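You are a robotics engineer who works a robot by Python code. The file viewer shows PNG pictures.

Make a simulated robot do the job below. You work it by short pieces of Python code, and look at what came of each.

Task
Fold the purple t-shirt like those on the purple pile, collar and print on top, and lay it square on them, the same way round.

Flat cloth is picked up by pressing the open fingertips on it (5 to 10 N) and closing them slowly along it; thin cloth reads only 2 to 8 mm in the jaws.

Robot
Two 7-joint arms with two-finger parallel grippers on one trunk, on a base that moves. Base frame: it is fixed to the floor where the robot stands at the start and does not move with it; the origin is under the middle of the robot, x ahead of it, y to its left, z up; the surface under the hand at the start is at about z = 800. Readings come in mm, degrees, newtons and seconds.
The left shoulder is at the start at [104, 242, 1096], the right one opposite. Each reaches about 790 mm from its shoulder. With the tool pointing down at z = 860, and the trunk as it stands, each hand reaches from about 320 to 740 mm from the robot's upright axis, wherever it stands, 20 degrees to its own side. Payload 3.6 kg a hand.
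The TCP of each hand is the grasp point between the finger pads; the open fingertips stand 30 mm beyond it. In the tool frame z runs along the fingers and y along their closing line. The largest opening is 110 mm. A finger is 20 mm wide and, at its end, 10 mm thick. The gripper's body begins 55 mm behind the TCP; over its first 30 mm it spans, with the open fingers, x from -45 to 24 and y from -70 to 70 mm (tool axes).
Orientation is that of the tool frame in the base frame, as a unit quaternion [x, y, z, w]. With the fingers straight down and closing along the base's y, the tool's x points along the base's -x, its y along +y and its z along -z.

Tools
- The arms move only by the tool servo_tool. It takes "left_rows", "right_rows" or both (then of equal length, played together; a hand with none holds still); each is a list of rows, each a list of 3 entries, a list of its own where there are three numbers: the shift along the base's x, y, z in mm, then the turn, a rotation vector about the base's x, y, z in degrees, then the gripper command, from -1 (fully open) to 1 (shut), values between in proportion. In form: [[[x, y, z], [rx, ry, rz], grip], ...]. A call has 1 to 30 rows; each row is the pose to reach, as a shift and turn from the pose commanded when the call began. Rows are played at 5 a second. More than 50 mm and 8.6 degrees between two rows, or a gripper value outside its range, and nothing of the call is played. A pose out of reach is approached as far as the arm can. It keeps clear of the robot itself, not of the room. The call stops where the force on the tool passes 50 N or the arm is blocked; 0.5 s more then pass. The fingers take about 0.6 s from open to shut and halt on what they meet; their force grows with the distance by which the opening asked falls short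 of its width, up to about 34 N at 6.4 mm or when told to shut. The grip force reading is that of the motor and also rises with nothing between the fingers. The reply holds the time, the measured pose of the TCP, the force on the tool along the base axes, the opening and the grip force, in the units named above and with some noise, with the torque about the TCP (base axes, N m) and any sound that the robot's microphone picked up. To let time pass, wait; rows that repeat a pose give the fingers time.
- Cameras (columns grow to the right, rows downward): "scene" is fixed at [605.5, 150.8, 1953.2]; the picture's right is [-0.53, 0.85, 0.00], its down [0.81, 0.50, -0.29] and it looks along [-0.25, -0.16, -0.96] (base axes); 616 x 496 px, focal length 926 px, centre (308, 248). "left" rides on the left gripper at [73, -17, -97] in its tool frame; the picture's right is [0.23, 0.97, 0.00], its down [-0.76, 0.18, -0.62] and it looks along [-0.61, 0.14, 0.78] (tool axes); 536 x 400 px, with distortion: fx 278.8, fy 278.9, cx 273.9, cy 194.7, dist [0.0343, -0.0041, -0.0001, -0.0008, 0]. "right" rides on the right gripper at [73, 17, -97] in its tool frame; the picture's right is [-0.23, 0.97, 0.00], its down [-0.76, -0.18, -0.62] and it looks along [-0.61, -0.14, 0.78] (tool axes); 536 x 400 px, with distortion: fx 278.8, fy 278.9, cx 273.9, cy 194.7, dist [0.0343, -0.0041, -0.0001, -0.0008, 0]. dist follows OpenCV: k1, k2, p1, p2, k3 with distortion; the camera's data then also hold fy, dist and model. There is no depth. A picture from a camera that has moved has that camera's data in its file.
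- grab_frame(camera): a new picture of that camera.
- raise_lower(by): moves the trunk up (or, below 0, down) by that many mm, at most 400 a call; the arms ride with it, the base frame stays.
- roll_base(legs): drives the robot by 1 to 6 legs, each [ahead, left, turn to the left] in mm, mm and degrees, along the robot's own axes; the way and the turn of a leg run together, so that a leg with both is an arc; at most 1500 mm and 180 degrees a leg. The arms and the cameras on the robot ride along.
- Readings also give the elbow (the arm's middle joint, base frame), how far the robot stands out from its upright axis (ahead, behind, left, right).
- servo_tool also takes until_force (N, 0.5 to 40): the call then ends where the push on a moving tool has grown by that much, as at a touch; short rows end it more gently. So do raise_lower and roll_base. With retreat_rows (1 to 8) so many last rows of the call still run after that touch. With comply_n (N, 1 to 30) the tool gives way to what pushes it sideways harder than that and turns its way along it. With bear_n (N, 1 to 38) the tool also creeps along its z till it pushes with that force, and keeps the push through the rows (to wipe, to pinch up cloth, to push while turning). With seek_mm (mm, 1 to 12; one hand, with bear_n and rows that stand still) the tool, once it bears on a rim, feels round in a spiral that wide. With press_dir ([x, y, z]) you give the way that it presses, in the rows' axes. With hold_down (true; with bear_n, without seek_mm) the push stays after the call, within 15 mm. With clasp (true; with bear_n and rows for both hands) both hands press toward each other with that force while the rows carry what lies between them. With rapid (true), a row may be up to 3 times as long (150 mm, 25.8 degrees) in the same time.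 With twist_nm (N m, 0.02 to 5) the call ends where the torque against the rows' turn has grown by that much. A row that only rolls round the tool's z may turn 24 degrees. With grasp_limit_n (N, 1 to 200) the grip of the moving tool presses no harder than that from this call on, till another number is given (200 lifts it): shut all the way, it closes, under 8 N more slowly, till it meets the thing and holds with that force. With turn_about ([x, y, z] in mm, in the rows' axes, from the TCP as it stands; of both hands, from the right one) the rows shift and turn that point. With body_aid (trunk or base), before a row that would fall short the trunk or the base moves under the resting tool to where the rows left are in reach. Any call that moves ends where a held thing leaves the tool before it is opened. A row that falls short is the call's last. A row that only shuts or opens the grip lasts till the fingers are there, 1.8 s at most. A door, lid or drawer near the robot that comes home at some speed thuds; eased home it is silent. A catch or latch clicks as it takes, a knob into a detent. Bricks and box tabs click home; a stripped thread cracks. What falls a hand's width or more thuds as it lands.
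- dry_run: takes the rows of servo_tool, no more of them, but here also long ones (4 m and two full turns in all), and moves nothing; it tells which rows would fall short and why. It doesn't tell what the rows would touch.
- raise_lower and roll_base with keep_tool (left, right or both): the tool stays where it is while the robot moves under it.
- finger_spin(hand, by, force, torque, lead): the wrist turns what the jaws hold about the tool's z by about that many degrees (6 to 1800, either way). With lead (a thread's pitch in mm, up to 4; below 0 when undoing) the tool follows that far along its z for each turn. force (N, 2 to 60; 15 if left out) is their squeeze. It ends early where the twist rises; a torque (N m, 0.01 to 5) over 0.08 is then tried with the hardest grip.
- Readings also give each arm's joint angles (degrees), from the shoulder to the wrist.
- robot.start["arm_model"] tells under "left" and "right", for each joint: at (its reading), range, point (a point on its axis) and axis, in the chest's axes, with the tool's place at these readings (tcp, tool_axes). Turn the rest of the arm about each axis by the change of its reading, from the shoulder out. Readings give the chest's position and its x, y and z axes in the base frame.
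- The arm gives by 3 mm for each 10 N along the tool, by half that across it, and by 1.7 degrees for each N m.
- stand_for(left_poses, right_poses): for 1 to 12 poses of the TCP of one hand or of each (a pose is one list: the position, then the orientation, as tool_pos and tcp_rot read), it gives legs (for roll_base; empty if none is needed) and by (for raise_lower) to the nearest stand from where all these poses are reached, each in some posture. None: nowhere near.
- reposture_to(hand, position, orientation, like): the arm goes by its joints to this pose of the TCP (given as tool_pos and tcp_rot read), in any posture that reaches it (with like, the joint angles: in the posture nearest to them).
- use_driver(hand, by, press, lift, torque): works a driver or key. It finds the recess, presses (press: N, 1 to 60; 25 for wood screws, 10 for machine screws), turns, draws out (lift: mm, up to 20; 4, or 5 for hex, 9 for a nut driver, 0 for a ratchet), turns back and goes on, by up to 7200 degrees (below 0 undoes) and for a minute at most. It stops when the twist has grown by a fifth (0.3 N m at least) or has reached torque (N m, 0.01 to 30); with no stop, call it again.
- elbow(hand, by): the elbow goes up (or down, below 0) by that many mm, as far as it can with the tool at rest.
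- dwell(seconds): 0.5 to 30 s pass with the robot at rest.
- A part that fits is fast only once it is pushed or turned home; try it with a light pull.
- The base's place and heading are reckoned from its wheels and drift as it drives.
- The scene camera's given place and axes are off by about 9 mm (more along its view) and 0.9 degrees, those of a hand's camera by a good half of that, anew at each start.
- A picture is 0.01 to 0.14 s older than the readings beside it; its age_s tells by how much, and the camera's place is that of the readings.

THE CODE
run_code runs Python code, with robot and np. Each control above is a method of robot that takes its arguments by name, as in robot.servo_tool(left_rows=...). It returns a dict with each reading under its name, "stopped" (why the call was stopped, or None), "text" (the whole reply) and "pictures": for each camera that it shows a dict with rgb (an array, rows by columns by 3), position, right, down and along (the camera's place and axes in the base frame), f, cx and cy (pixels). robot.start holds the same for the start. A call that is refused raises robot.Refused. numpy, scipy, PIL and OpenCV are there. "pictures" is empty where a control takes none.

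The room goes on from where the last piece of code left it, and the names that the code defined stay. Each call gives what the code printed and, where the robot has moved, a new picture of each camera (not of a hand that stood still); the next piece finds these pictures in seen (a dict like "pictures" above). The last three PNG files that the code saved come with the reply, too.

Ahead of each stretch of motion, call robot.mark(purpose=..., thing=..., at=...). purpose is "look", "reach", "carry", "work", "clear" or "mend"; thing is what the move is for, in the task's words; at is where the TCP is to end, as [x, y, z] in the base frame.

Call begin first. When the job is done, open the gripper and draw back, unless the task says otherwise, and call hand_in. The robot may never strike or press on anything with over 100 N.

Request:
begin()

```text
The code runs in /workdir/runs/start0.
time_s: 0.0
left_tool_pos: [430.7, 230.6, 1071.2]
left_tcp_rot: [-0.003, 1.0, 0.0, -0.004]
left_contact_force: [0.0, 0.0, 0.0]
left_moment: [0.0, 0.0, 0.0]
left_gripper_width: 110.1
left_finger_force: 0.0
left_joint angles: [131.1, 53.2, -90.8, 116.2, 159.9, -126.9, 110.8]
left_elbow: [291.2, 474.0, 1193.1]
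right_tool_pos: [389.2, -128.0, 1107.6]
right_tcp_rot: [-0.004, 1.0, 0.002, -0.001]
right_contact_force: [0.0, 0.0, 0.0]
right_moment: [0.0, 0.0, 0.0]
right_gripper_width: 110.1
right_finger_force: 0.0
right_joint angles: [139.6, 37.0, -90.8, 116.2, -94.3, 117.5, -139.1]
right_elbow: [320.1, -406.1, 1253.0]
trunk travel left (down, up): [-214.0, 549.0]
robot x, y, heading: [2.0, -0.0, 0.1]
stands out: [490.0, 280.0, 540.0, 470.0]
chest position: [85.2, 0.2, 1100.7]
chest axes: [[0.9718, 0.0, -0.2357], [0.0, 1.0, -0.0001], [0.2357, 0.0, 0.9718]]
at 0 s; pictures: scene, right, left
```

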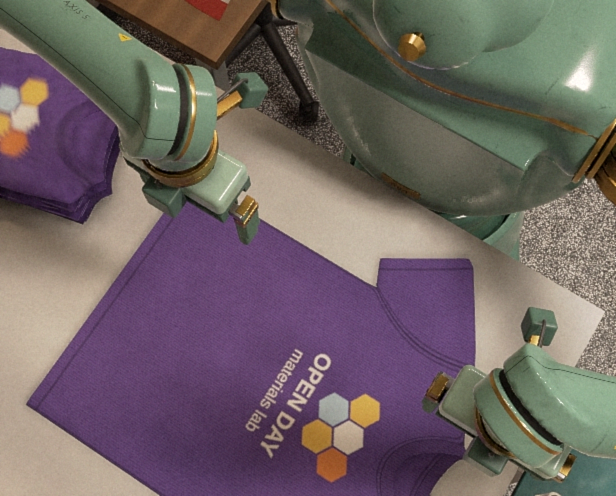

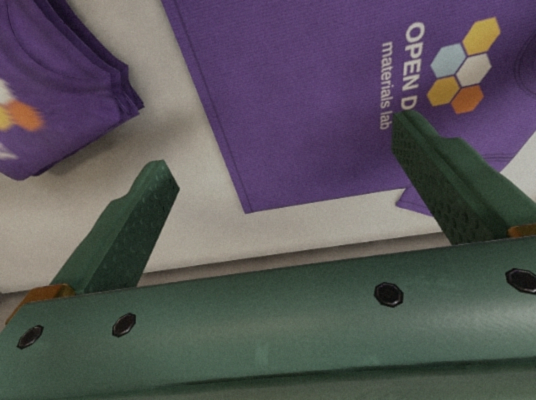

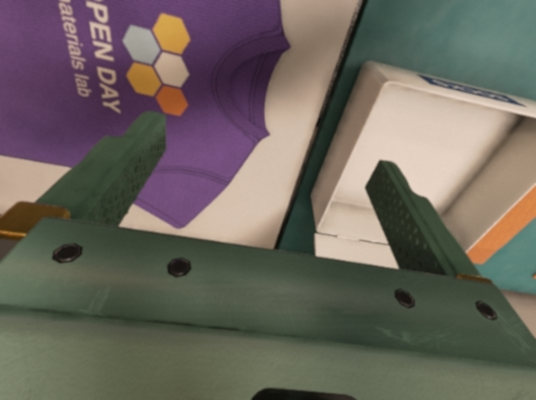

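```python
import numpy as np, cv2
from PIL import Image
S=robot.start
print(S.keys())
for k,v in S['pictures'].items():
    print(k,{a:b for a,b in v.items() if a!='rgb'})
print(S['arm_model'])
def ray(p,u,v):
    fx=p['f']; fy=p.get('fy',fx)
    if 'dist' in p and p['dist'] is not None:
        K=np.array([[fx,0,p['cx']],[0,fy,p['cy']],[0,0,1.]])
        x,y=cv2.undistortPoints(np.array([[[u,v]]],float),K,np.array(p['dist'],float))[0,0]
    else:
        x=(u-p['cx'])/fx; y=(v-p['cy'])/fy
    d=np.array(p['along'])+x*np.array(p['right'])+y*np.array(p['down'])
    return np.array(p['position'],float),d
def hit(p,u,v,z=800):
    o,d=ray(p,u,v); t=(z-o[2])/d[2]; return o+t*d
def proj(p,P):
    P=np.atleast_2d(np.array(P,float))-np.array(p['position'])
    R=np.array([p['right'],p['down'],p['along']],float)
    c=P@np.linalg.inv(R)
    x=c[:,0]/c[:,2]; y=c[:,1]/c[:,2]
    fx=p['f']; fy=p.get('fy',fx)
    if 'dist' in p and p['dist'] is not None:
        k1,k2,p1,p2,k3=p['dist']; r2=x*x+y*y
        f=1+k1*r2+k2*r2*r2+k3*r2**3
        x,y=x*f+2*p1*x*y+p2*(r2+2*x*x), y*f+p1*(r2+2*y*y)+2*p2*x*y
    return np.stack([fx*x+p['cx'],fy*y+p['cy']],1), c[:,2]
def ortho(p,xr=(150,950),yr=(-700,450),z=800,s=1.0,grid=True):
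    # picture up = +x, left = +y
    xs=np.arange(xr[1],xr[0],-1/s); ys=np.arange(yr[1],yr[0],-1/s)
    X,Y=np.meshgrid(xs,ys,indexing='ij')
    uv,d=proj(p,np.stack([X.ravel(),Y.ravel(),np.full(X.size,z)],1))
    uv[d<=0]=-1
    # limit view angle for distortion wrap
    im=cv2.remap(np.ascontiguousarray(p['rgb']),uv[:,0].reshape(X.shape).astype('f4'),uv[:,1].reshape(X.shape).astype('f4'),cv2.INTER_CUBIC)
    if grid:
        for x in range(int(np.ceil(xr[0]/100)*100),int(xr[1]),100):
            r=int(round((xr[1]-x)*s)); ov=im.copy(); cv2.line(ov,(0,r),(im.shape[1],r),(0,255,255),1); im=cv2.addWeighted(ov,.35,im,.65,0); cv2.putText(im,str(x),(2,r-2),0,.4,(255,255,0),1)
        for y in range(int(np.ceil(yr[0]/100)*100),int(yr[1]),100):
            c=int(round((yr[1]-y)*s)); ov=im.copy(); cv2.line(ov,(c,0),(c,im.shape[0]),(0,255,255),1); im=cv2.addWeighted(ov,.35,im,.65,0); cv2.putText(im,str(y),(c+2,12),0,.4,(255,255,0),1)
    return im
def save(im,n): Image.fromarray(im).save(n)
P=S['pictures']
save(ortho(P['scene']),'o_scene.png');save(ortho(P['right']),'o_right.png');save(ortho(P['left']),'o_left.png')
```

```text
dict_keys(['stopped', 'text', 'time_s', 'left_tool_pos', 'left_tcp_rot', 'left_contact_force', 'left_moment', 'left_gripper_width', 'left_finger_force', 'left_joint angles', 'left_elbow', 'right_tool_pos', 'right_tcp_rot', 'right_contact_force', 'right_moment', 'right_gripper_width', 'right_finger_force', 'right_joint angles', 'right_elbow', 'trunk travel left (down, up)', 'robot x, y, heading', 'stands out', 'chest position', 'chest axes', 'pictures', 'arm_model'])
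scene {'position': array([ 605.5,  150.8, 1953.2]), 'right': array([-0.5281,  0.8492,  0.    ]), 'down': array([ 0.8115,  0.5046, -0.2946]), 'along': array([-0.2502, -0.1556, -0.9556]), 'f': 925.5, 'cx': 308.0, 'cy': 248.0, 'age_s': 0.094}
right {'position': array([ 317. , -112.2, 1204.8]), 'right': array([0.218 , 0.9759, 0.0022]), 'down': array([ 0.7654, -0.1723,  0.62  ]), 'along': array([ 0.6055, -0.1335, -0.7846]), 'f': 278.8, 'cx': 273.9, 'cy': 194.7, 'fy': 278.9, 'dist': array([ 0.0343, -0.0041, -0.0001, -0.0008,  0.    ]), 'model': 'radial', 'age_s': 0.05}
left {'position': array([ 358.3,  213. , 1169.4]), 'right': array([-0.2331,  0.9725,  0.0011]), 'down': array([0.7664, 0.1831, 0.6156]), 'along': array([ 0.5985,  0.1444, -0.7881]), 'f': 278.8, 'cx': 273.9, 'cy': 194.7, 'fy': 278.9, 'dist': array([ 0.0343, -0.0041, -0.0001, -0.0008,  0.    ]), 'model': 'radial', 'age_s': 0.043}
{'left': {'at': [131.07, 53.21, -90.84, 116.21, 159.89, -126.92, 110.8], 'range': [[-66.0, 170.0], [-23.0, 147.0], [-147.0, 147.0], [2.0, 144.0], [-164.0, 164.0], [-164.0, 164.0], [-172.0, 172.0]], 'point': [[19.3, 173.6, 0.2], [19.3, 241.7, 0.2], [61.5, 316.6, 37.0], [178.0, 474.1, 138.1], [230.0, 405.2, 181.6], [298.6, 230.7, 238.1], [311.2, 230.7, 184.5]], 'axis': [[0.0, -1.0, 0.0], [-0.6575, 0.0, 0.7535], [-0.4512, -0.8008, -0.3938], [0.6486, 0.0088, -0.7611], [-0.3506, 0.891, -0.2885], [-0.9039, 0.3033, 0.3016], [-0.2282, 0.0007, 0.9736]], 'slides': [False, False, False, False, False, False, False], 'tcp': [342.0, 230.6, 53.1], 'tool_axes': [[-0.9736, -0.0056, -0.2282], [-0.0053, 1.0, -0.002], [0.2282, -0.0007, -0.9736]]}, 'right': {'at': [139.61, 36.96, -90.85, 116.24, -94.26, 117.49, -139.14], 'range': [[-66.0, 170.0], [-23.0, 147.0], [-147.0, 147.0], [2.0, 144.0], [-164.0, 164.0],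 [-164.0, 164.0], [-172.0, 172.0]], 'point': [[19.3, -173.7, 0.1], [19.3, -241.8, 0.1], [67.7, -298.0, 57.1], [192.4, -406.1, 203.2], [223.1, -320.9, 237.2], [248.7, -128.5, 263.3], [261.6, -128.4, 209.8]], 'axis': [[0.0, -1.0, 0.0], [0.7621, 0.0, -0.6475], [0.5174, -0.6013, 0.6089], [-0.7562, 0.0118, 0.6542], [0.1305, 0.9825, 0.1332], [-0.4398, 0.6513, -0.6184], [0.2341, 0.003, -0.9722]], 'slides': [False, False, False, False, False, False, False], 'tcp': [293.2, -128.0, 78.5], 'tool_axes': [[-0.9722, -0.0089, -0.2341], [-0.0093, 1.0, 0.0008], [0.2341, 0.003, -0.9722]]}}
at 0 s; pictures: o_scene.png, o_right.png, o_left.png
```

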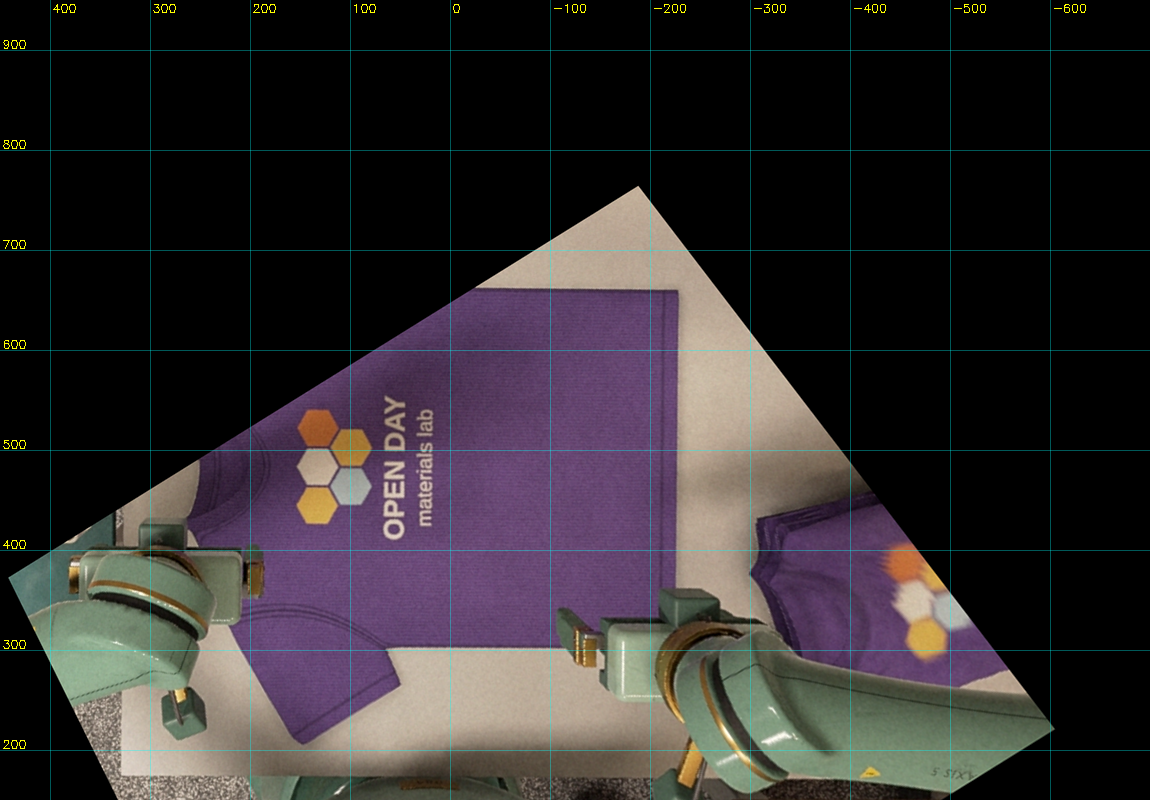

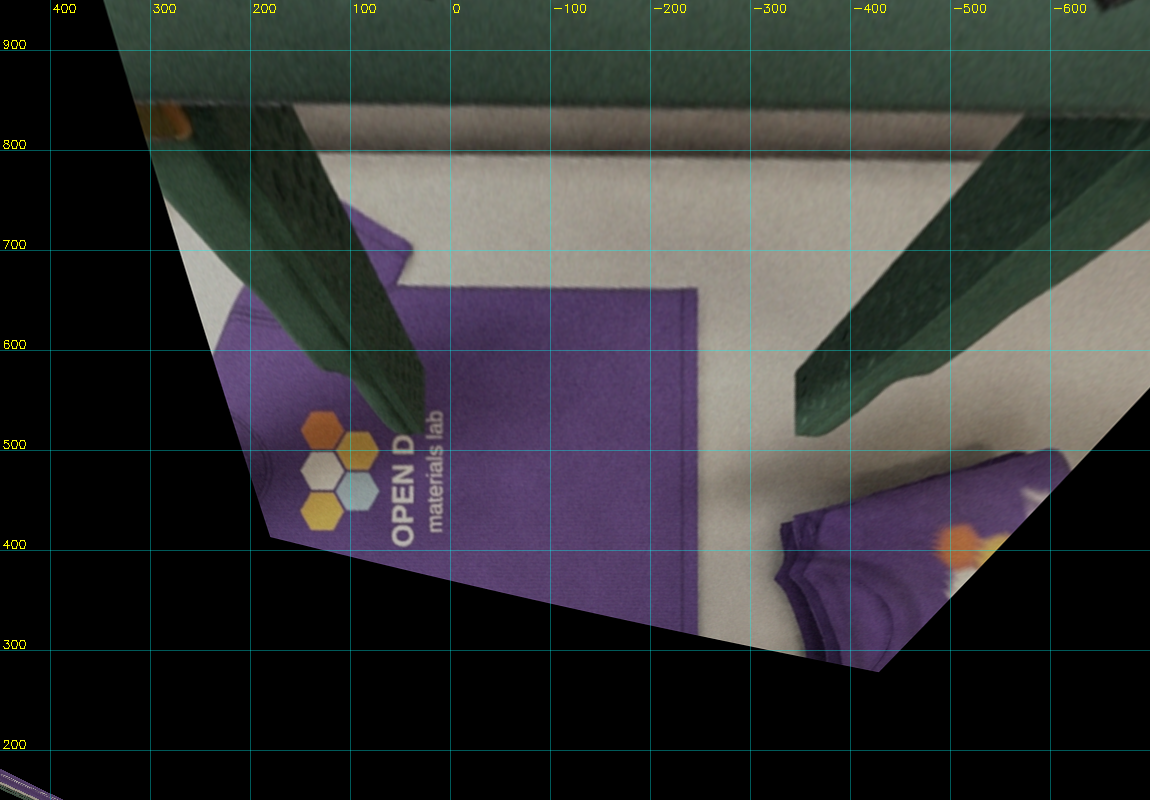

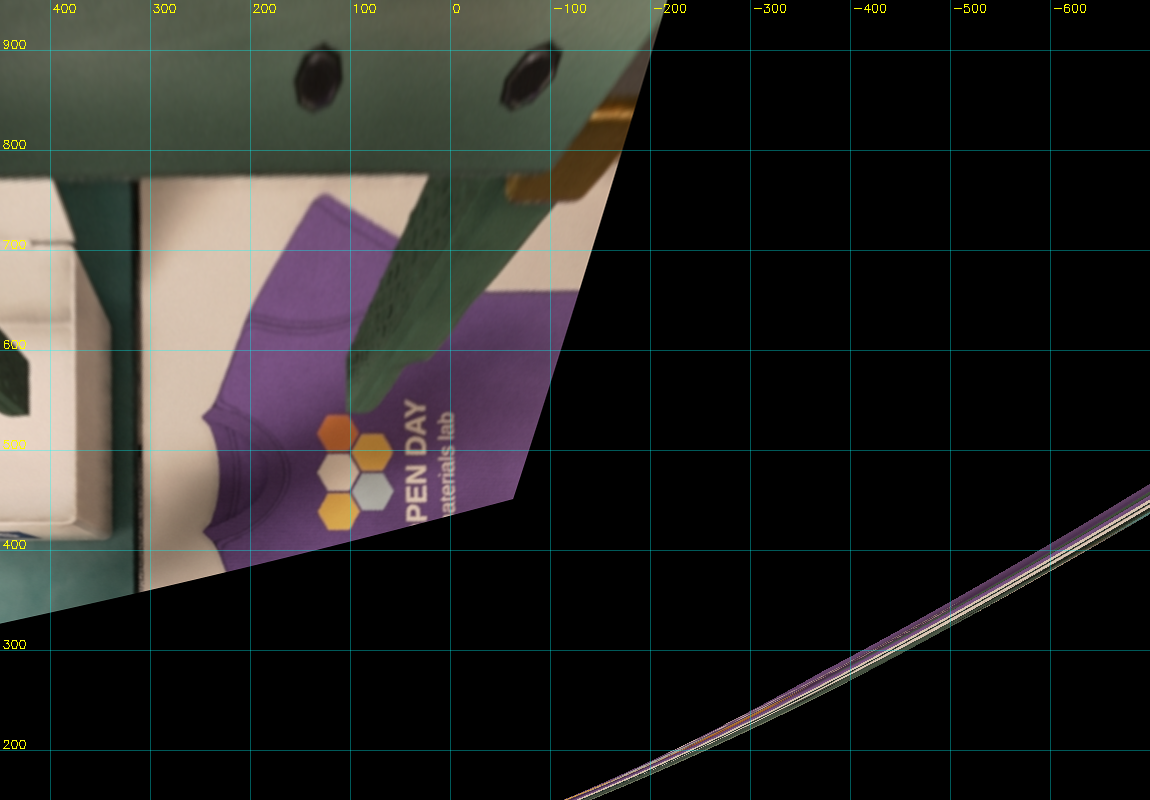

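```python
def avg(cam,n=6):
    fs=[]
    for i in range(n):
        r=robot.grab_frame(camera=cam); p=r['pictures'][cam]; fs.append(p['rgb'].astype(float))
    p=dict(p); p['rgb']=np.clip(np.mean(fs,0),0,255).astype('u1'); return p
def zoom(p,u0,v0,u1,v1,s=4,gam=0.7):
    im=p['rgb'][v0:v1,u0:u1]
    im=(255*(im/255.)**gam).astype('u1')
    return cv2.resize(im,None,fx=s,fy=s,interpolation=cv2.INTER_CUBIC)
A0={c:avg(c) for c in ['scene','right','left']}
save(zoom(A0['scene'],0,20,180,250,5),'z1.png')
save(zoom(A0['right'],0,0,200,220,5),'z2.png')
save(zoom(A0['scene'],0,0,616,496,2,0.8),'z3.png')
```

```text
at 0 s; pictures: z1.png, z2.png, z3.png
```

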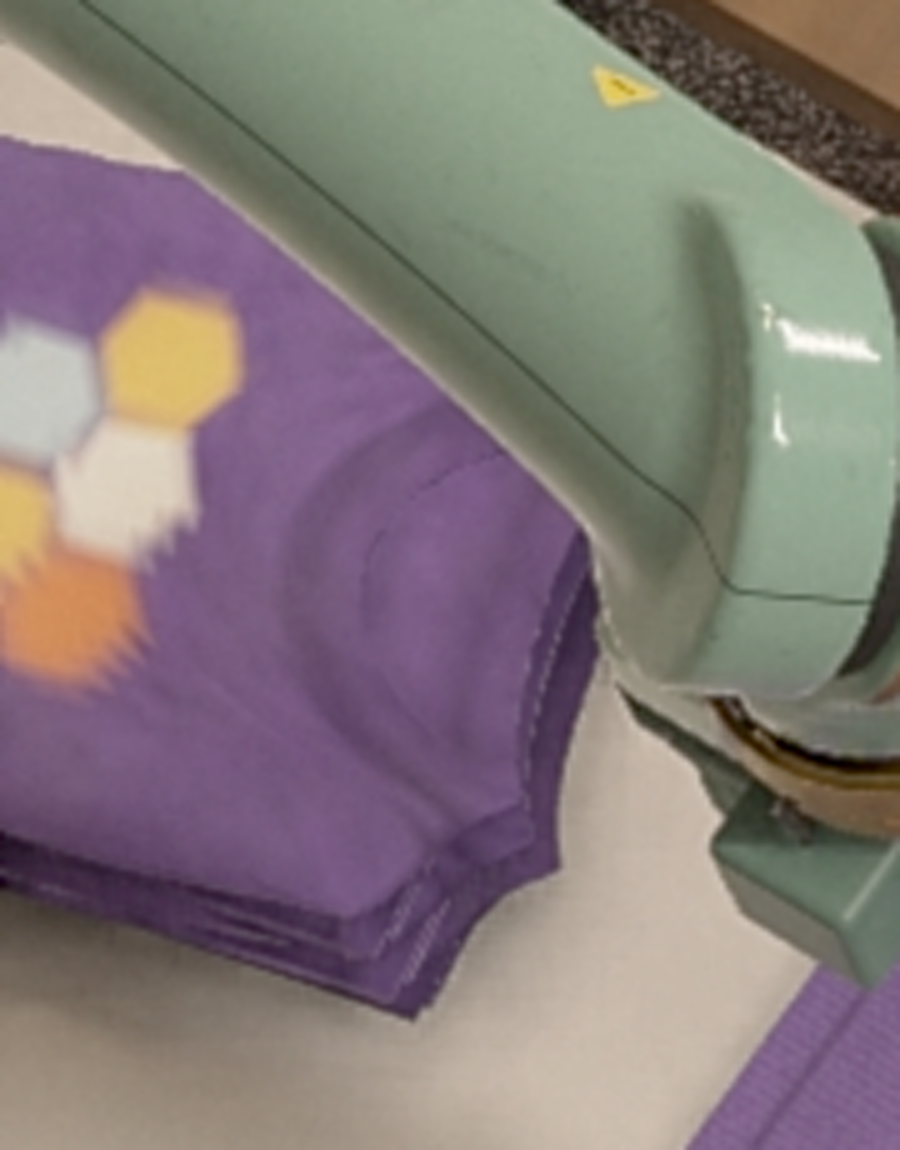

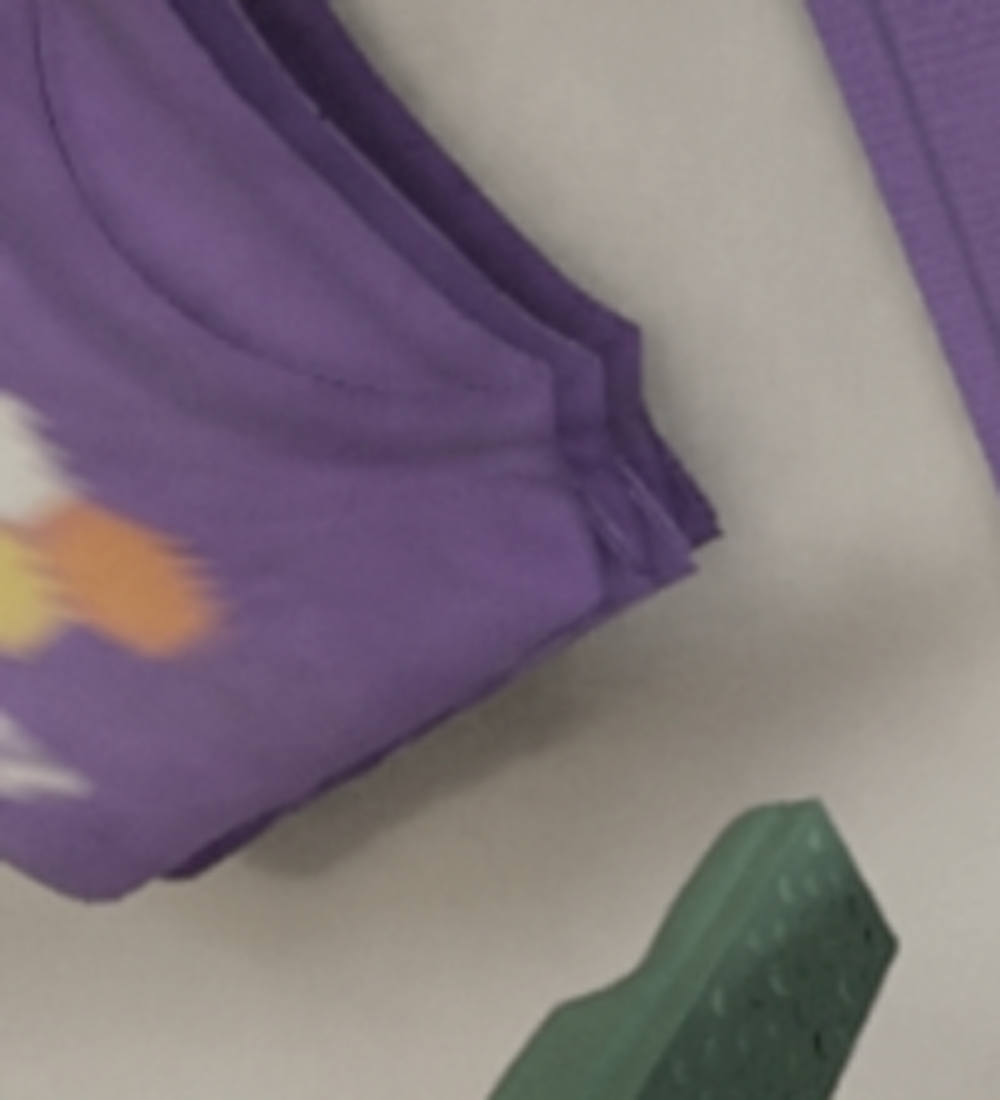

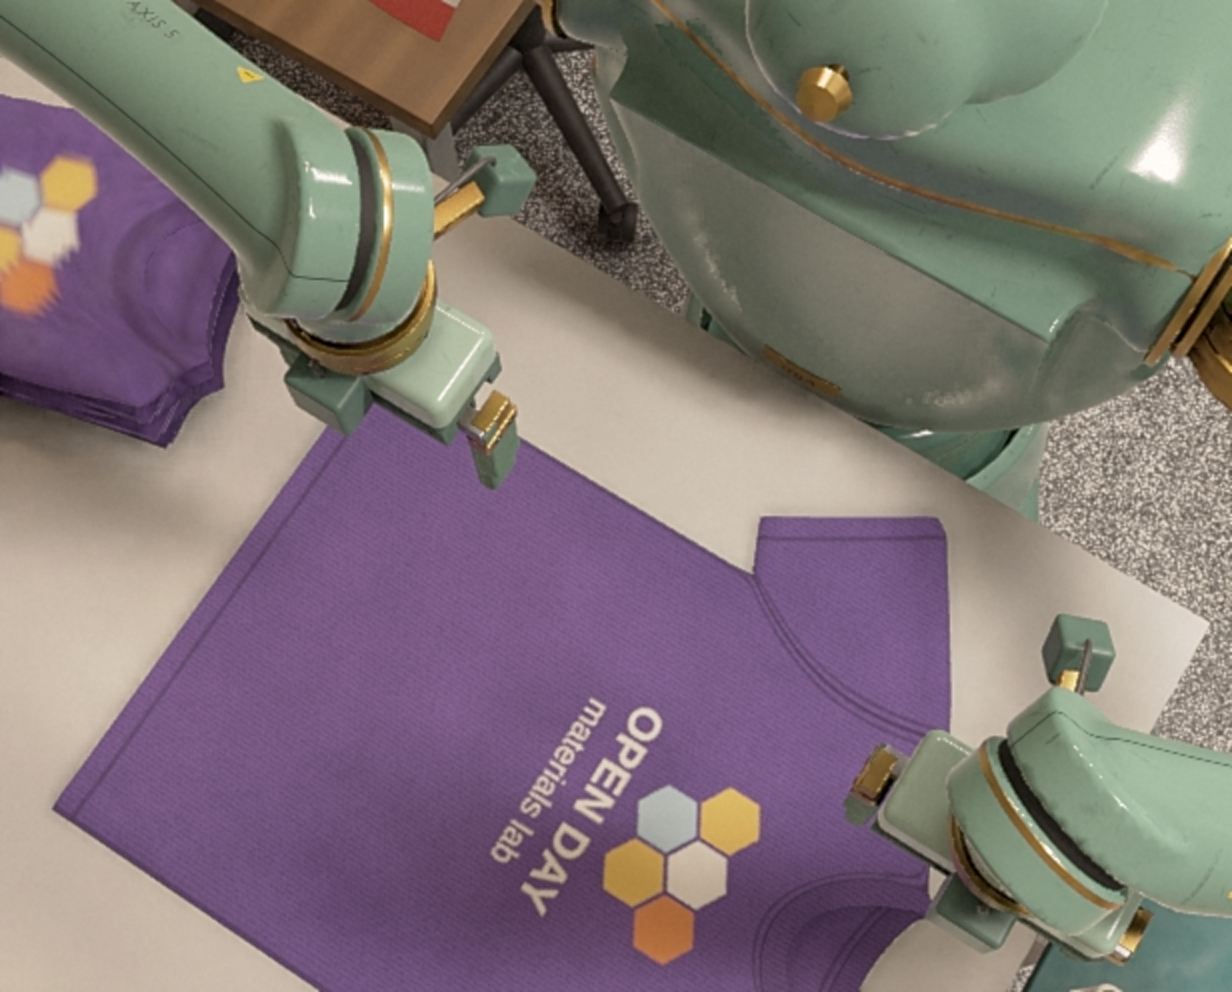

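```python
sc=A0['scene']
for z in (450,600,750,800): print('wood corner',z,hit(sc,218,67,z).round(), hit(sc,268,0,z).round(), hit(sc,100,3,z).round())
print('caster',hit(sc,310,113,20).round(),'hub',hit(sc,265,20,300).round(),hit(sc,265,20,150).round())
print('table edge',hit(sc,270,114,810).round(),hit(sc,604,312,810).round())
save(zoom(sc,170,0,380,180,5,0.6),'z1.png')
save(zoom(sc,330,150,616,330,4,0.6),'z2.png')
# hexagon centroids
def blob(p,u,v,tol=28):
    im=cv2.GaussianBlur(p['rgb'],(3,3),0)
    m=np.zeros((im.shape[0]+2,im.shape[1]+2),'u1')
    cv2.floodFill(im.copy(),m,(u,v),0,(tol,)*3,(tol,)*3,cv2.FLOODFILL_FIXED_RANGE|cv2.FLOODFILL_MASK_ONLY|4|(1<<8))
    ys,xs=np.nonzero(m[1:-1,1:-1]); return np.array([xs.mean(),ys.mean()]),len(xs)
seeds={'scene':[(365,410),(349,436),(332,464),(334,409),(317,436)],
'right':[(482,35),(475,68),(466,99),(448,60),(441,92)],
'left':[(172,33),(172,69),(172,101),(141,44),(143,79)]}
HX={}
for c in seeds:
    HX[c]=[blob(A0[c],*s) for s in seeds[c]]
    print(c,[(a.round(1),n) for a,n in HX[c]])
def tri(obs):
    A=np.zeros((3,3));b=np.zeros(3)
    for p,u,v in obs:
        o,d=ray(p,u,v); d=d/np.linalg.norm(d); M=np.eye(3)-np.outer(d,d); A+=M;b+=M@o
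    return np.linalg.solve(A,b)
for i in range(5):
    print(tri([(A0[c],*HX[c][i][0]) for c in ('left','right')]).round(1),hit(sc,*HX['scene'][i][0],812).round(1))
```

```text
wood corner 450 [   7. -413.  450.] [-157. -411.  450.] [  12. -671.  450.]
wood corner 600 [  67. -357.  600.] [ -81. -355.  600.] [  71. -589.  600.]
wood corner 750 [ 126. -301.  750.] [  -5. -299.  750.] [ 131. -507.  750.]
wood corner 800 [ 146. -282.  800.] [  20. -280.  800.] [ 150. -480.  800.]
caster [-178. -331.   20.] hub [-191. -447.  300.] [-264. -501.  150.]
table edge [ 172. -179.  810.] [180. 328. 810.]
scene [(array([364.5, 410.1]), 672), (array([347.9, 436.6]), 703), (array([331.2, 464.3]), 719), (array([333.5, 408.6]), 689), (array([316.5, 435.7]), 713)]
right [(array([480.9,  35.6]), 846), (array([473.2,  69.2]), 684), (array([466.9,  99.2]), 585), (array([447.8,  59.7]), 732), (array([442.8,  90.5]), 619)]
left [(array([170.8,  32.9]), 931), (array([170.8,  68.7]), 744), (array([171.4, 100.4]), 621), (array([140.9,  43.8]), 895), (array([143.4,  78.5]), 742)]
[433.  116.7 819.4] [446.5 133.4 812. ]
[470.8 116.6 819. ] [484.6 132.7 812. ]
[509.6 117.2 818.3] [523.3 132.6 812. ]
[452.4  84.2 817.6] [465.  100.2 812. ]
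[490.9  84.4 816.9] [503.8  99.7 812. ]
at 0 s; pictures: z1.png, z2.png
```

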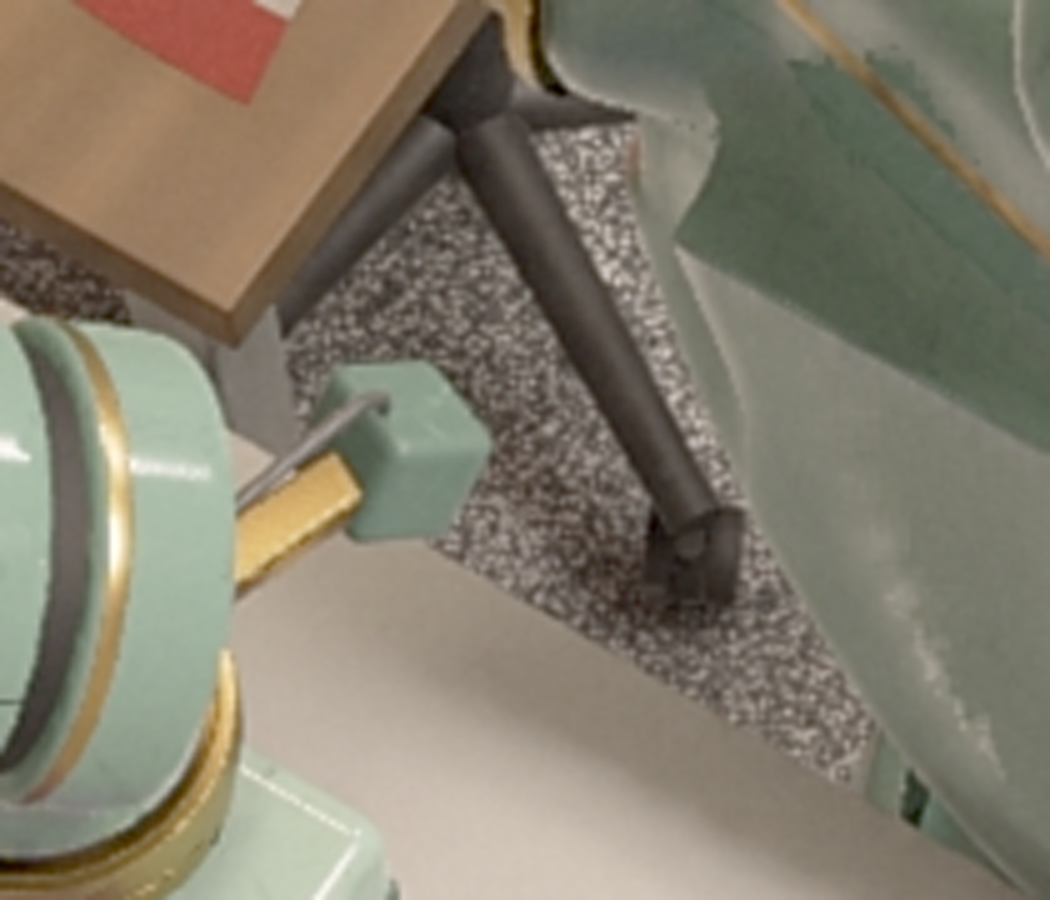

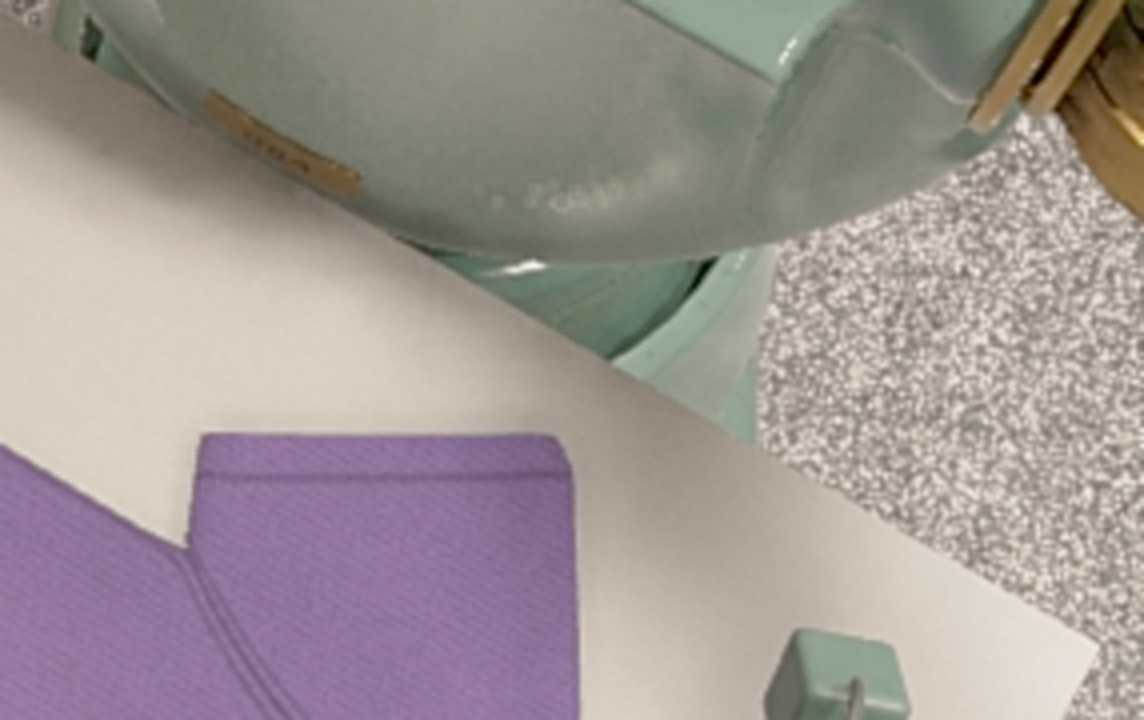

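```python
save(zoom(A0['right'],200,100,536,260,3,0.7),'z1.png')
save(zoom(A0['left'],100,0,330,250,4,0.7),'z2.png')
print('pile hex scene',[blob(sc,*s,tol=30) for s in [(34,92),(26,118),(12,145)]])
print('pile hex right',[blob(A0['right'],*s,tol=22) for s in [(25,116)]])
for z in (840,850,860,870):
    print(z,'near',hit(sc,0,47,z).round(),hit(sc,37,55,z).round(),'far',hit(sc,0,186,z).round(),hit(sc,68,203,z).round(),'neck',hit(sc,105,181,z).round(),'or',hit(sc,13,145,z).round())
    print('   right: neck',hit(A0['right'],110,74,z).round(),'sh',hit(A0['right'],120,118,z).round(),'foldcorner',hit(A0['right'],22,180,z).round(),'or',hit(A0['right'],26,116,z).round())
```

```text
pile hex scene [(array([33.41767068, 92.62851406]), 498), (array([ 23.79545455, 116.66115702]), 484), (array([ 11.77153558, 141.01123596]), 534)]
pile hex right [(array([ 21.65816327, 115.09183673]), 588)]
840 near [ 293. -533.  840.] [ 276. -483.  840.] far [ 452. -411.  840.] [ 425. -323.  840.] neck [ 375. -300.  840.] or [ 398. -431.  840.]
   right: neck [ 371. -329.  840.] sh [ 424. -349.  840.] foldcorner [ 484. -551.  840.] or [ 396. -467.  840.]
850 near [ 295. -527.  850.] [ 279. -478.  850.] far [ 454. -406.  850.] [ 427. -318.  850.] neck [ 377. -296.  850.] or [ 400. -426.  850.]
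   right: neck [ 369. -323.  850.] sh [ 421. -342.  850.] foldcorner [ 479. -539.  850.] or [ 394. -457.  850.]
860 near [ 298. -521.  860.] [ 282. -472.  860.] far [ 455. -401.  860.] [ 428. -314.  860.] neck [ 380. -292.  860.] or [ 402. -421.  860.]
   right: neck [ 368. -317.  860.] sh [ 418. -336.  860.] foldcorner [ 475. -527.  860.] or [ 391. -448.  860.]
870 near [ 301. -515.  870.] [ 285. -466.  870.] far [ 456. -396.  870.] [ 430. -310.  870.] neck [ 382. -288.  870.] or [ 403. -415.  870.]
   right: neck [ 366. -311.  870.] sh [ 415. -329.  870.] foldcorner [ 470. -515.  870.] or [ 389. -438.  870.]
at 0 s; pictures: z1.png, z2.png
```

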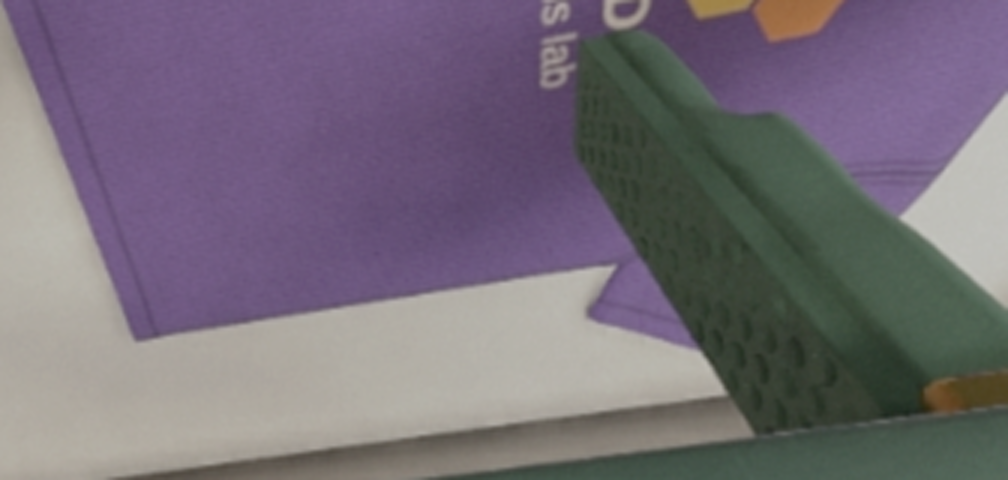

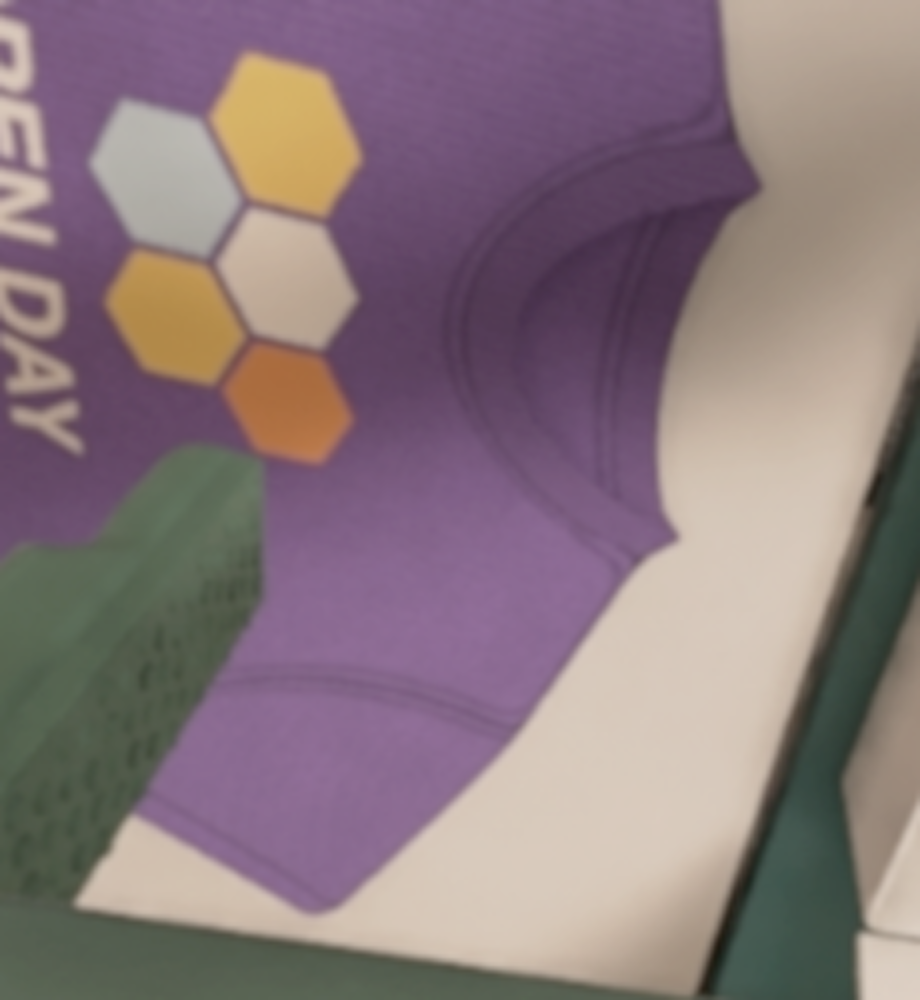

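```python
from scipy.spatial.transform import Rotation as Rot
R0=Rot.from_matrix(np.array([[-1,0,0],[0,1,0],[0,0,-1.]]).T)
def Rz(a): return Rot.from_euler('z',a,degrees=True)
def Rx(a): return Rot.from_euler('x',a,degrees=True)
def Ry(a): return Rot.from_euler('y',a,degrees=True)
last=S
def pose(h,r=None):
    r=r or last
    return np.array(r[h+'_tool_pos'],float),Rot.from_quat(r[h+'_tcp_rot'])
def row(h,p,R,g,r=None):
    p0,Q=pose(h,r)
    return [list(map(float,np.array(p)-p0)),list(map(float,(R*Q.inv()).as_rotvec(degrees=True))),float(g)]
print(hit(sc,519,245,150).round(),hit(sc,519,245,250).round(),hit(sc,345,165,150).round(),hit(sc,505,220,250).round())
for yawR in (-90,90):
  for x,tilt in ((379,35),(563,-30)):
    L=[row('left',[x,198,850],Rz(-90)*R0,0),row('left',[471,198,1020],Rz(-90)*R0,0),row('left',[x,198,850],Ry(-tilt)*Rz(-90)*R0,0)]
    R=[row('right',[x,-225,850],Rz(yawR)*R0,0),row('right',[471,-225,1020],Rz(yawR)*R0,0),row('right',[x,-225,850],Ry(-tilt)*Rz(yawR)*R0,0)]
    print(yawR,x,robot.dry_run(left_rows=L,right_rows=R)['text'])
def PQ(p,R): return list(map(float,p))+list(map(float,R.as_quat()))
print(robot.stand_for(left_poses=[PQ([463,-533,900],Rz(17)*R0),PQ([393,-299,1140],Rz(17)*R0)],right_poses=[PQ([310,-579,900],Rz(17)*R0),PQ([240,-345,1140],Rz(17)*R0)])['text'])
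```

```text
[-99. 219. 150.] [-60. 216. 250.] [ -62. -173.  150.] [-91. 169. 250.]
-90 379 left hand would fall short: row 3 (row 3: joint 4 at its end (1 is at the shoulder); short by 72.0 mm and 14.0 degrees; the last pose is in reach with the trunk moved by 100.0 mm; with body_aid the robot looks for a place from which the rows are in reach)
right hand would fall short: row 3 (row 3: joint 4 at its end (1 is at the shoulder); short by 75.0 mm and 15.0 degrees; the last pose is in reach with the trunk moved by 100.0 mm; with body_aid the robot looks for a place from which the rows are in reach)
-90 563 every row is in reach
90 379 left hand would fall short: row 3 (row 3: joint 4 at its end (1 is at the shoulder); short by 72.0 mm and 14.0 degrees; the last pose is in reach with the trunk moved by 100.0 mm; with body_aid the robot looks for a place from which the rows are in reach)
right hand would fall short: row 1, 2, 3 (row 1: joint 7 at its end (1 is at the shoulder); short by 140.0 mm and 46.0 degrees; the last pose is in reach with the trunk moved by 100.0 mm; with body_aid the robot looks for a place from which the rows are in reach)
90 563 right hand would fall short: row 1, 2, 3 (row 1: joint 7 at its end (1 is at the shoulder); short by 213.0 mm and 59.0 degrees; another posture of the arm reaches the last pose; with body_aid the robot looks for a place from which the rows are in reach)
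legs: [[0.0, -75.0, 0.0], [0.0, 0.0, -60.0]]
by: 0.0
at 0 s; pictures: scene
```

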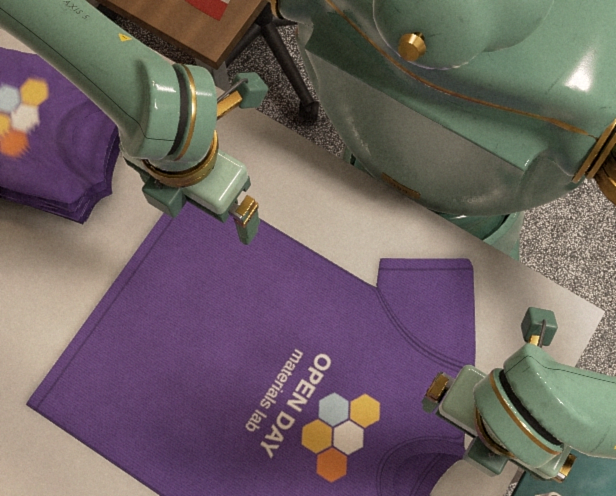

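```python
nP=np.array([np.cos(np.radians(17)),np.sin(np.radians(17)),0]); uP=np.array([-nP[1],nP[0],0])
def torobot(p,R,bx,by,hd):
    return Rz(-hd).apply(np.array(p,float)-[bx,by,0]),Rz(-hd)*R
def seqtest(seqL,seqR):
    L=[row('left',p,R,0.5) for p,R in seqL]; Rr=[row('right',p,R,0.5) for p,R in seqR]
    return robot.dry_run(left_rows=L,right_rows=Rr)['text']
Y=Rz(-90)*R0
for tilt in (20,25,30):
  for x in (400,420):
    print(tilt,x,seqtest([([x,198,850],Y),([x,198,850],Ry(-tilt)*Y)],[([x,-225,850],Y),([x,-225,850],Ry(-tilt)*Y)]))
for yl in (-180,0):
  for (bx,by,hd) in ((0,0,-60),(0,-50,-58),(0,-75,-55)):
    sl=[([500,100,950],Y),([575,0,850],Rz(yl)*R0),([575,0,1120],Rz(yl)*R0)]
    sr=[([420,-150,950],Y),([415,0,850],Rz(-179)*R0),([415,0,1120],Rz(-179)*R0)]
    for uu,z,t in ((-400,1120,0),(-520,1000,0),(-625,900,0),(-630,900,15)):
        T=Rot.from_rotvec(nP*np.radians(t))
        sl.append(torobot(288*nP+uu*uP+[0,0,z],T*Rz(yl+17)*R0,bx,by,hd))
        sr.append(torobot(128*nP+uu*uP+[0,0,z],T*Rz(-180+17)*R0,bx,by,hd))
    print(yl,bx,by,hd,seqtest(sl,sr))
```

```text
20 400 every row is in reach
20 420 every row is in reach
25 400 left hand would fall short: row 2 (row 2: joint 4 at its end (1 is at the shoulder); short by 1.0 mm and 4.0 degrees; the last pose is in reach with the trunk moved by 50.0 mm; with body_aid the robot looks for a place from which the rows are in reach)
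right hand would fall short: row 2 (row 2: joint 4 at its end (1 is at the shoulder); short by 1.0 mm and 5.0 degrees; the last pose is in reach with the trunk moved by 50.0 mm; with body_aid the robot looks for a place from which the rows are in reach)
25 420 every row is in reach
30 400 left hand would fall short: row 2 (row 2: joint 4 at its end (1 is at the shoulder); short by 2.0 mm and 9.0 degrees; the last pose is in reach with the trunk moved by 50.0 mm; with body_aid the robot looks for a place from which the rows are in reach)
right hand would fall short: row 2 (row 2: joint 4 at its end (1 is at the shoulder); short by 1.0 mm and 11.0 degrees; the last pose is in reach with the trunk moved by 50.0 mm; with body_aid the robot looks for a place from which the rows are in reach)
30 420 right hand would fall short: row 2 (row 2: joint 4, 5 at its end (1 is at the shoulder); short by 1.0 mm and 3.0 degrees; the last pose is in reach with the trunk moved by 50.0 mm; with body_aid the robot looks for a place from which the rows are in reach)
-180 0 0 -60 left hand would fall short: row 2, 3, 4, 7 (row 2: joint 3, 5, 7 at its end (1 is at the shoulder); short by 40.0 mm and 68.0 degrees; the last pose is in reach with the trunk moved by -100.0 mm; with body_aid the robot looks for a place from which the rows are in reach)
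right hand would fall short: row 7 (row 7: the arm is stretched; short by 4.0 mm and 6.0 degrees; the last pose is in reach with the trunk moved by -100.0 mm; with body_aid the robot looks for a place from which the rows are in reach)
-180 0 -50 -58 left hand would fall short: row 2, 3, 4 (row 2: joint 3, 5, 7 at its end (1 is at the shoulder); short by 40.0 mm and 68.0 degrees; another posture of the arm reaches the last pose; with body_aid the robot looks for a place from which the rows are in reach)
-180 0 -75 -55 left hand would fall short: row 2, 3, 4 (row 2: joint 3, 5, 7 at its end (1 is at the shoulder); short by 40.0 mm and 68.0 degrees; another posture of the arm reaches the last pose; with body_aid the robot looks for a place from which the rows are in reach)
0 0 0 -60 left hand would fall short: row 7 (row 7: the arm is stretched; short by 3.0 mm and 8.0 degrees; the last pose is in reach with the trunk moved by -100.0 mm; with body_aid the robot looks for a place from which the rows are in reach)
right hand would fall short: row 7 (row 7: the arm is stretched; short by 4.0 mm and 6.0 degrees; the last pose is in reach with the trunk moved by -100.0 mm; with body_aid the robot looks for a place from which the rows are in reach)
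0 0 -50 -58 left hand would fall short: row 4 (row 4: joint 5, 7 at its end (1 is at the shoulder); short by 38.0 mm and 11.0 degrees; another posture of the arm reaches the last pose; with body_aid the robot looks for a place from which the rows are in reach)
0 0 -75 -55 left hand would fall short: row 4 (row 4: joint 5 at its end (1 is at the shoulder); short by 45.0 mm and 13.0 degrees; another posture of the arm reaches the last pose; with body_aid the robot looks for a place from which the rows are in reach)
at 0 s; pictures: scene
```

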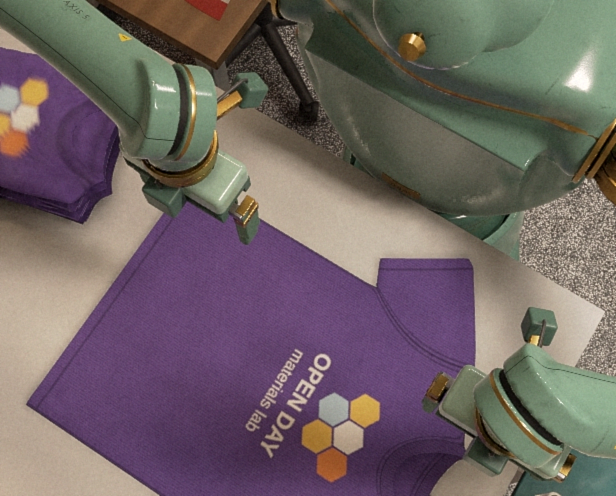

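```python
from scipy.optimize import least_squares
AM=S['arm_model']
def fk(h,q,r=None):
    r=r or last
    m=AM[h]; p=np.array(m['tcp'],float); R=np.array(m['tool_axes'],float).T
    el=np.array(m['point'][3],float)
    for i in range(6,-1,-1):
        a=np.array(m['axis'][i]);a=a/np.linalg.norm(a); o=np.array(m['point'][i])
        Q=Rot.from_rotvec(a*np.radians(q[i]-m['at'][i])).as_matrix()
        p=o+Q@(p-o); R=Q@R
        if i<3: el=o+Q@(el-o)
    C=np.array(r['chest axes']).T; c=np.array(r['chest position'])
    return c+C@p,Rot.from_matrix(C@R),c+C@el
def ik(h,p,R,q0,r=None,w=0.02):
    rg=np.array(AM[h]['range']); q0=np.clip(np.array(q0,float),rg[:,0]+.1,rg[:,1]-.1)
    def f(q):
        a,B,e=fk(h,q,r)
        mg=np.minimum(q-rg[:,0],rg[:,1]-q)
        return np.r_[a-p,(B*R.inv()).as_rotvec(degrees=True)*3,w*(q-q0),0.1*np.maximum(0,15-mg)]
    s=least_squares(f,q0,bounds=(rg[:,0],rg[:,1]))
    return s.x,np.linalg.norm(s.fun[:6])
def runik(h,seq,q0):
    q=q0
    for p,R in seq:
        q,e=ik(h,np.array(p,float),R,q); print('  ',np.round(p),q.round(),round(e,1),fk(h,q)[2].round())
print(fk('left',S['left_joint angles'])[0])
def plan(h,y,yaw1,xg,yaw2,nn,stand):
    Y=Rz(yaw1)*R0
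    s=[([563,y,850],Y),([400,y,1010],Y),([590,y,850],Ry(25)*Y),([410,y,850],Y),([580,y,1010],Y),([420,y,850],Ry(-22)*Y),([xg,y/2,900],Rz((yaw1+yaw2)/2)*R0),([xg,0,850],Rz(yaw2)*R0),([xg,0,1120],Rz(yaw2)*R0)]
    for uu,z,t in ((-400,1120,0),(-520,1000,0),(-625,900,0),(-630,900,15)):
        T=Rot.from_rotvec(nP*np.radians(-t))
        s.append(torobot(nn*nP+uu*uP+[0,0,z],T*Rz(yaw2+17)*R0,*stand))
    return s
st=(0,-50,-58)
print('left');runik('left',plan('left',198,-90,575,-180,288,st),S['left_joint angles'])
print('right same');runik('right',plan('right',-225,-90,415,-180,128,st),S['right_joint angles'])
print('right flipped');runik('right',plan('right',-225,90,415,0,128,st),S['left_joint angles'])
print(Rot.from_rotvec(nP*np.radians(15)).apply([0,0,-1]))
```

```text
[ 430.08230567  230.6243258  1072.04623322]
left
   [563 198 850] [  89.   37.  -79.   90.  115. -113.   -1.] 0.0 [ 363.  407. 1034.]
   [ 400  198 1010] [ 119.   52.  -86.  128.  149. -120.   28.] 0.0 [ 311.  470. 1156.]
   [590 198 850] [  95.   18.  -87.   47.  147. -135.   -9.] 0.0 [ 406.  313. 1052.]
   [410 198 850] [  84.   52.  -80.  128.  115. -114.   23.] 0.0 [ 309.  469. 1029.]
   [ 580  198 1010] [ 108.   34.  -78.   83.  141. -133.    9.] 0.0 [ 378.  391. 1124.]
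   [420 198 850] [  78.   55.  -80.  141.   87. -112.   29.] 0.1 [ 289.  481. 1014.]
   [575.  99. 900.] [  89.   20.  -69.   82.  121. -130.  -30.] 0.0 [ 400.  321. 1030.]
   [575   0 850] [  83.    2.  -66.   67.  106. -127.  -77.] 0.0 [401. 227. 997.]
   [ 575    0 1120] [ 121.   -3.  -73.   49.  154. -149.  -65.] 0.1 [ 398.  199. 1196.]
   [ 419.  201. 1120.] [ 156.   45. -113.  114.  164. -111.   -7.] 4.4 [ 258.  443. 1280.]
   [ 534.  170. 1000.] [ 133.   33. -113.   96.  143.  -98.  -19.] 0.0 [ 350.  391. 1220.]
   [636. 143. 900.] [ 114.   18. -113.   64.  136.  -93.  -36.] 0.0 [ 406.  311. 1143.]
   [641. 142. 900.] [ 116.   26. -112.   80.  115.  -76.  -30.] 0.0 [ 393.  353. 1146.]
right same
   [ 563 -225  850] [ 103.   41.  -99.   91. -120.   96.  -69.] 0.0 [ 359. -424. 1088.]
   [ 400 -225 1010] [ 123.   57.  -90.  128. -112.  118.  -58.] 0.0 [ 286. -488. 1160.]
   [ 590 -225  850] [ 102.   21. -106.   48. -111.  123. -107.] 0.1 [ 406. -326. 1082.]
   [ 410 -225  850] [  93.   57.  -90.  129. -133.  105.  -51.] 0.0 [ 293. -489. 1062.]
   [ 580 -225 1010] [ 117.   38.  -91.   83. -122.  121.  -86.] 0.0 [ 362. -410. 1155.]
   [ 420 -225  850] [ 102.   61. -106.  141. -154.   92.  -31.] 0.1 [ 280. -500. 1084.]
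   [ 415. -112.  900.] [  99.   35.  -87.  123. -130.  113.    6.] 0.0 [ 374. -399. 1078.]
   [415   0 850] [  87.   14.  -84.  109. -145.  120.   52.] 0.0 [ 402. -288. 1011.]
   [ 415    0 1120] [ 121.   10.  -70.   95. -125.  142.   37.] 0.0 [ 398. -268. 1201.]
   [ 377.   47. 1120.] [ 126.    3.  -73.   94. -114.  133.  -26.] 0.0 [ 390. -229. 1224.]
   [ 493.   16. 1000.] [ 113.    9.  -85.   87. -122.  120.  -36.] 0.0 [ 412. -260. 1150.]
   [594. -12. 900.] [ 103.    5.  -91.   63. -125.  108.  -52.] 0.0 [ 417. -241. 1094.]
   [599. -13. 900.] [ 104.    8.  -93.   76. -136.  103.  -38.] 0.0 [ 417. -256. 1096.]
right flipped
   [ 563 -225  850] [  89.   41.  -79.   91.  115. -112.   -5.] 0.0 [ 352. -423. 1037.]
   [ 400 -225 1010] [ 119.   57.  -86.  128.  149. -121.   24.] 0.0 [ 290. -488. 1151.]
   [ 590 -225  850] [  95.   22.  -88.   48.  147. -136.  -11.] 0.0 [ 402. -329. 1054.]
   [ 410 -225  850] [  84.   57.  -80.  129.  115. -112.   17.] 0.0 [ 288. -488. 1037.]
   [ 580 -225 1010] [ 109.   37.  -79.   83.  141. -132.    5.] 0.0 [ 368. -408. 1126.]
   [ 420 -225  850] [  80.   62.  -81.  141.   85. -105.   22.] 0.1 [ 265. -502. 1030.]
   [ 415. -112.  900.] [ 105.   35.  -93.  123.  124. -106.   76.] 0.0 [ 375. -399. 1103.]
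   [415   0 850] [ 104.   13. -101.  109.  116.  -95.  124.] 0.0 [ 414. -284. 1094.]
   [ 415    0 1120] [ 135.   13.  -87.   95.  162. -119.  126.] 0.1 [ 368. -281. 1261.]
   [ 377.   47. 1120.] [ 129.    4.  -77.   94.  163. -127.   67.] 0.1 [ 383. -234. 1238.]
   [ 493.   16. 1000.] [ 108.    8.  -78.   87.  140. -129.   51.] 0.0 [ 416. -256. 1125.]
   [594. -12. 900.] [  95.    4.  -76.   63.  118. -121.   23.] 0.0 [ 415. -237. 1058.]
   [599. -13. 900.] [  95.    7.  -79.   76.  103. -116.   30.] 0.0 [ 414. -253. 1054.]
[-0.07567137  0.24750988 -0.96592583]
at 0 s; pictures: none, as the robot has not moved
```

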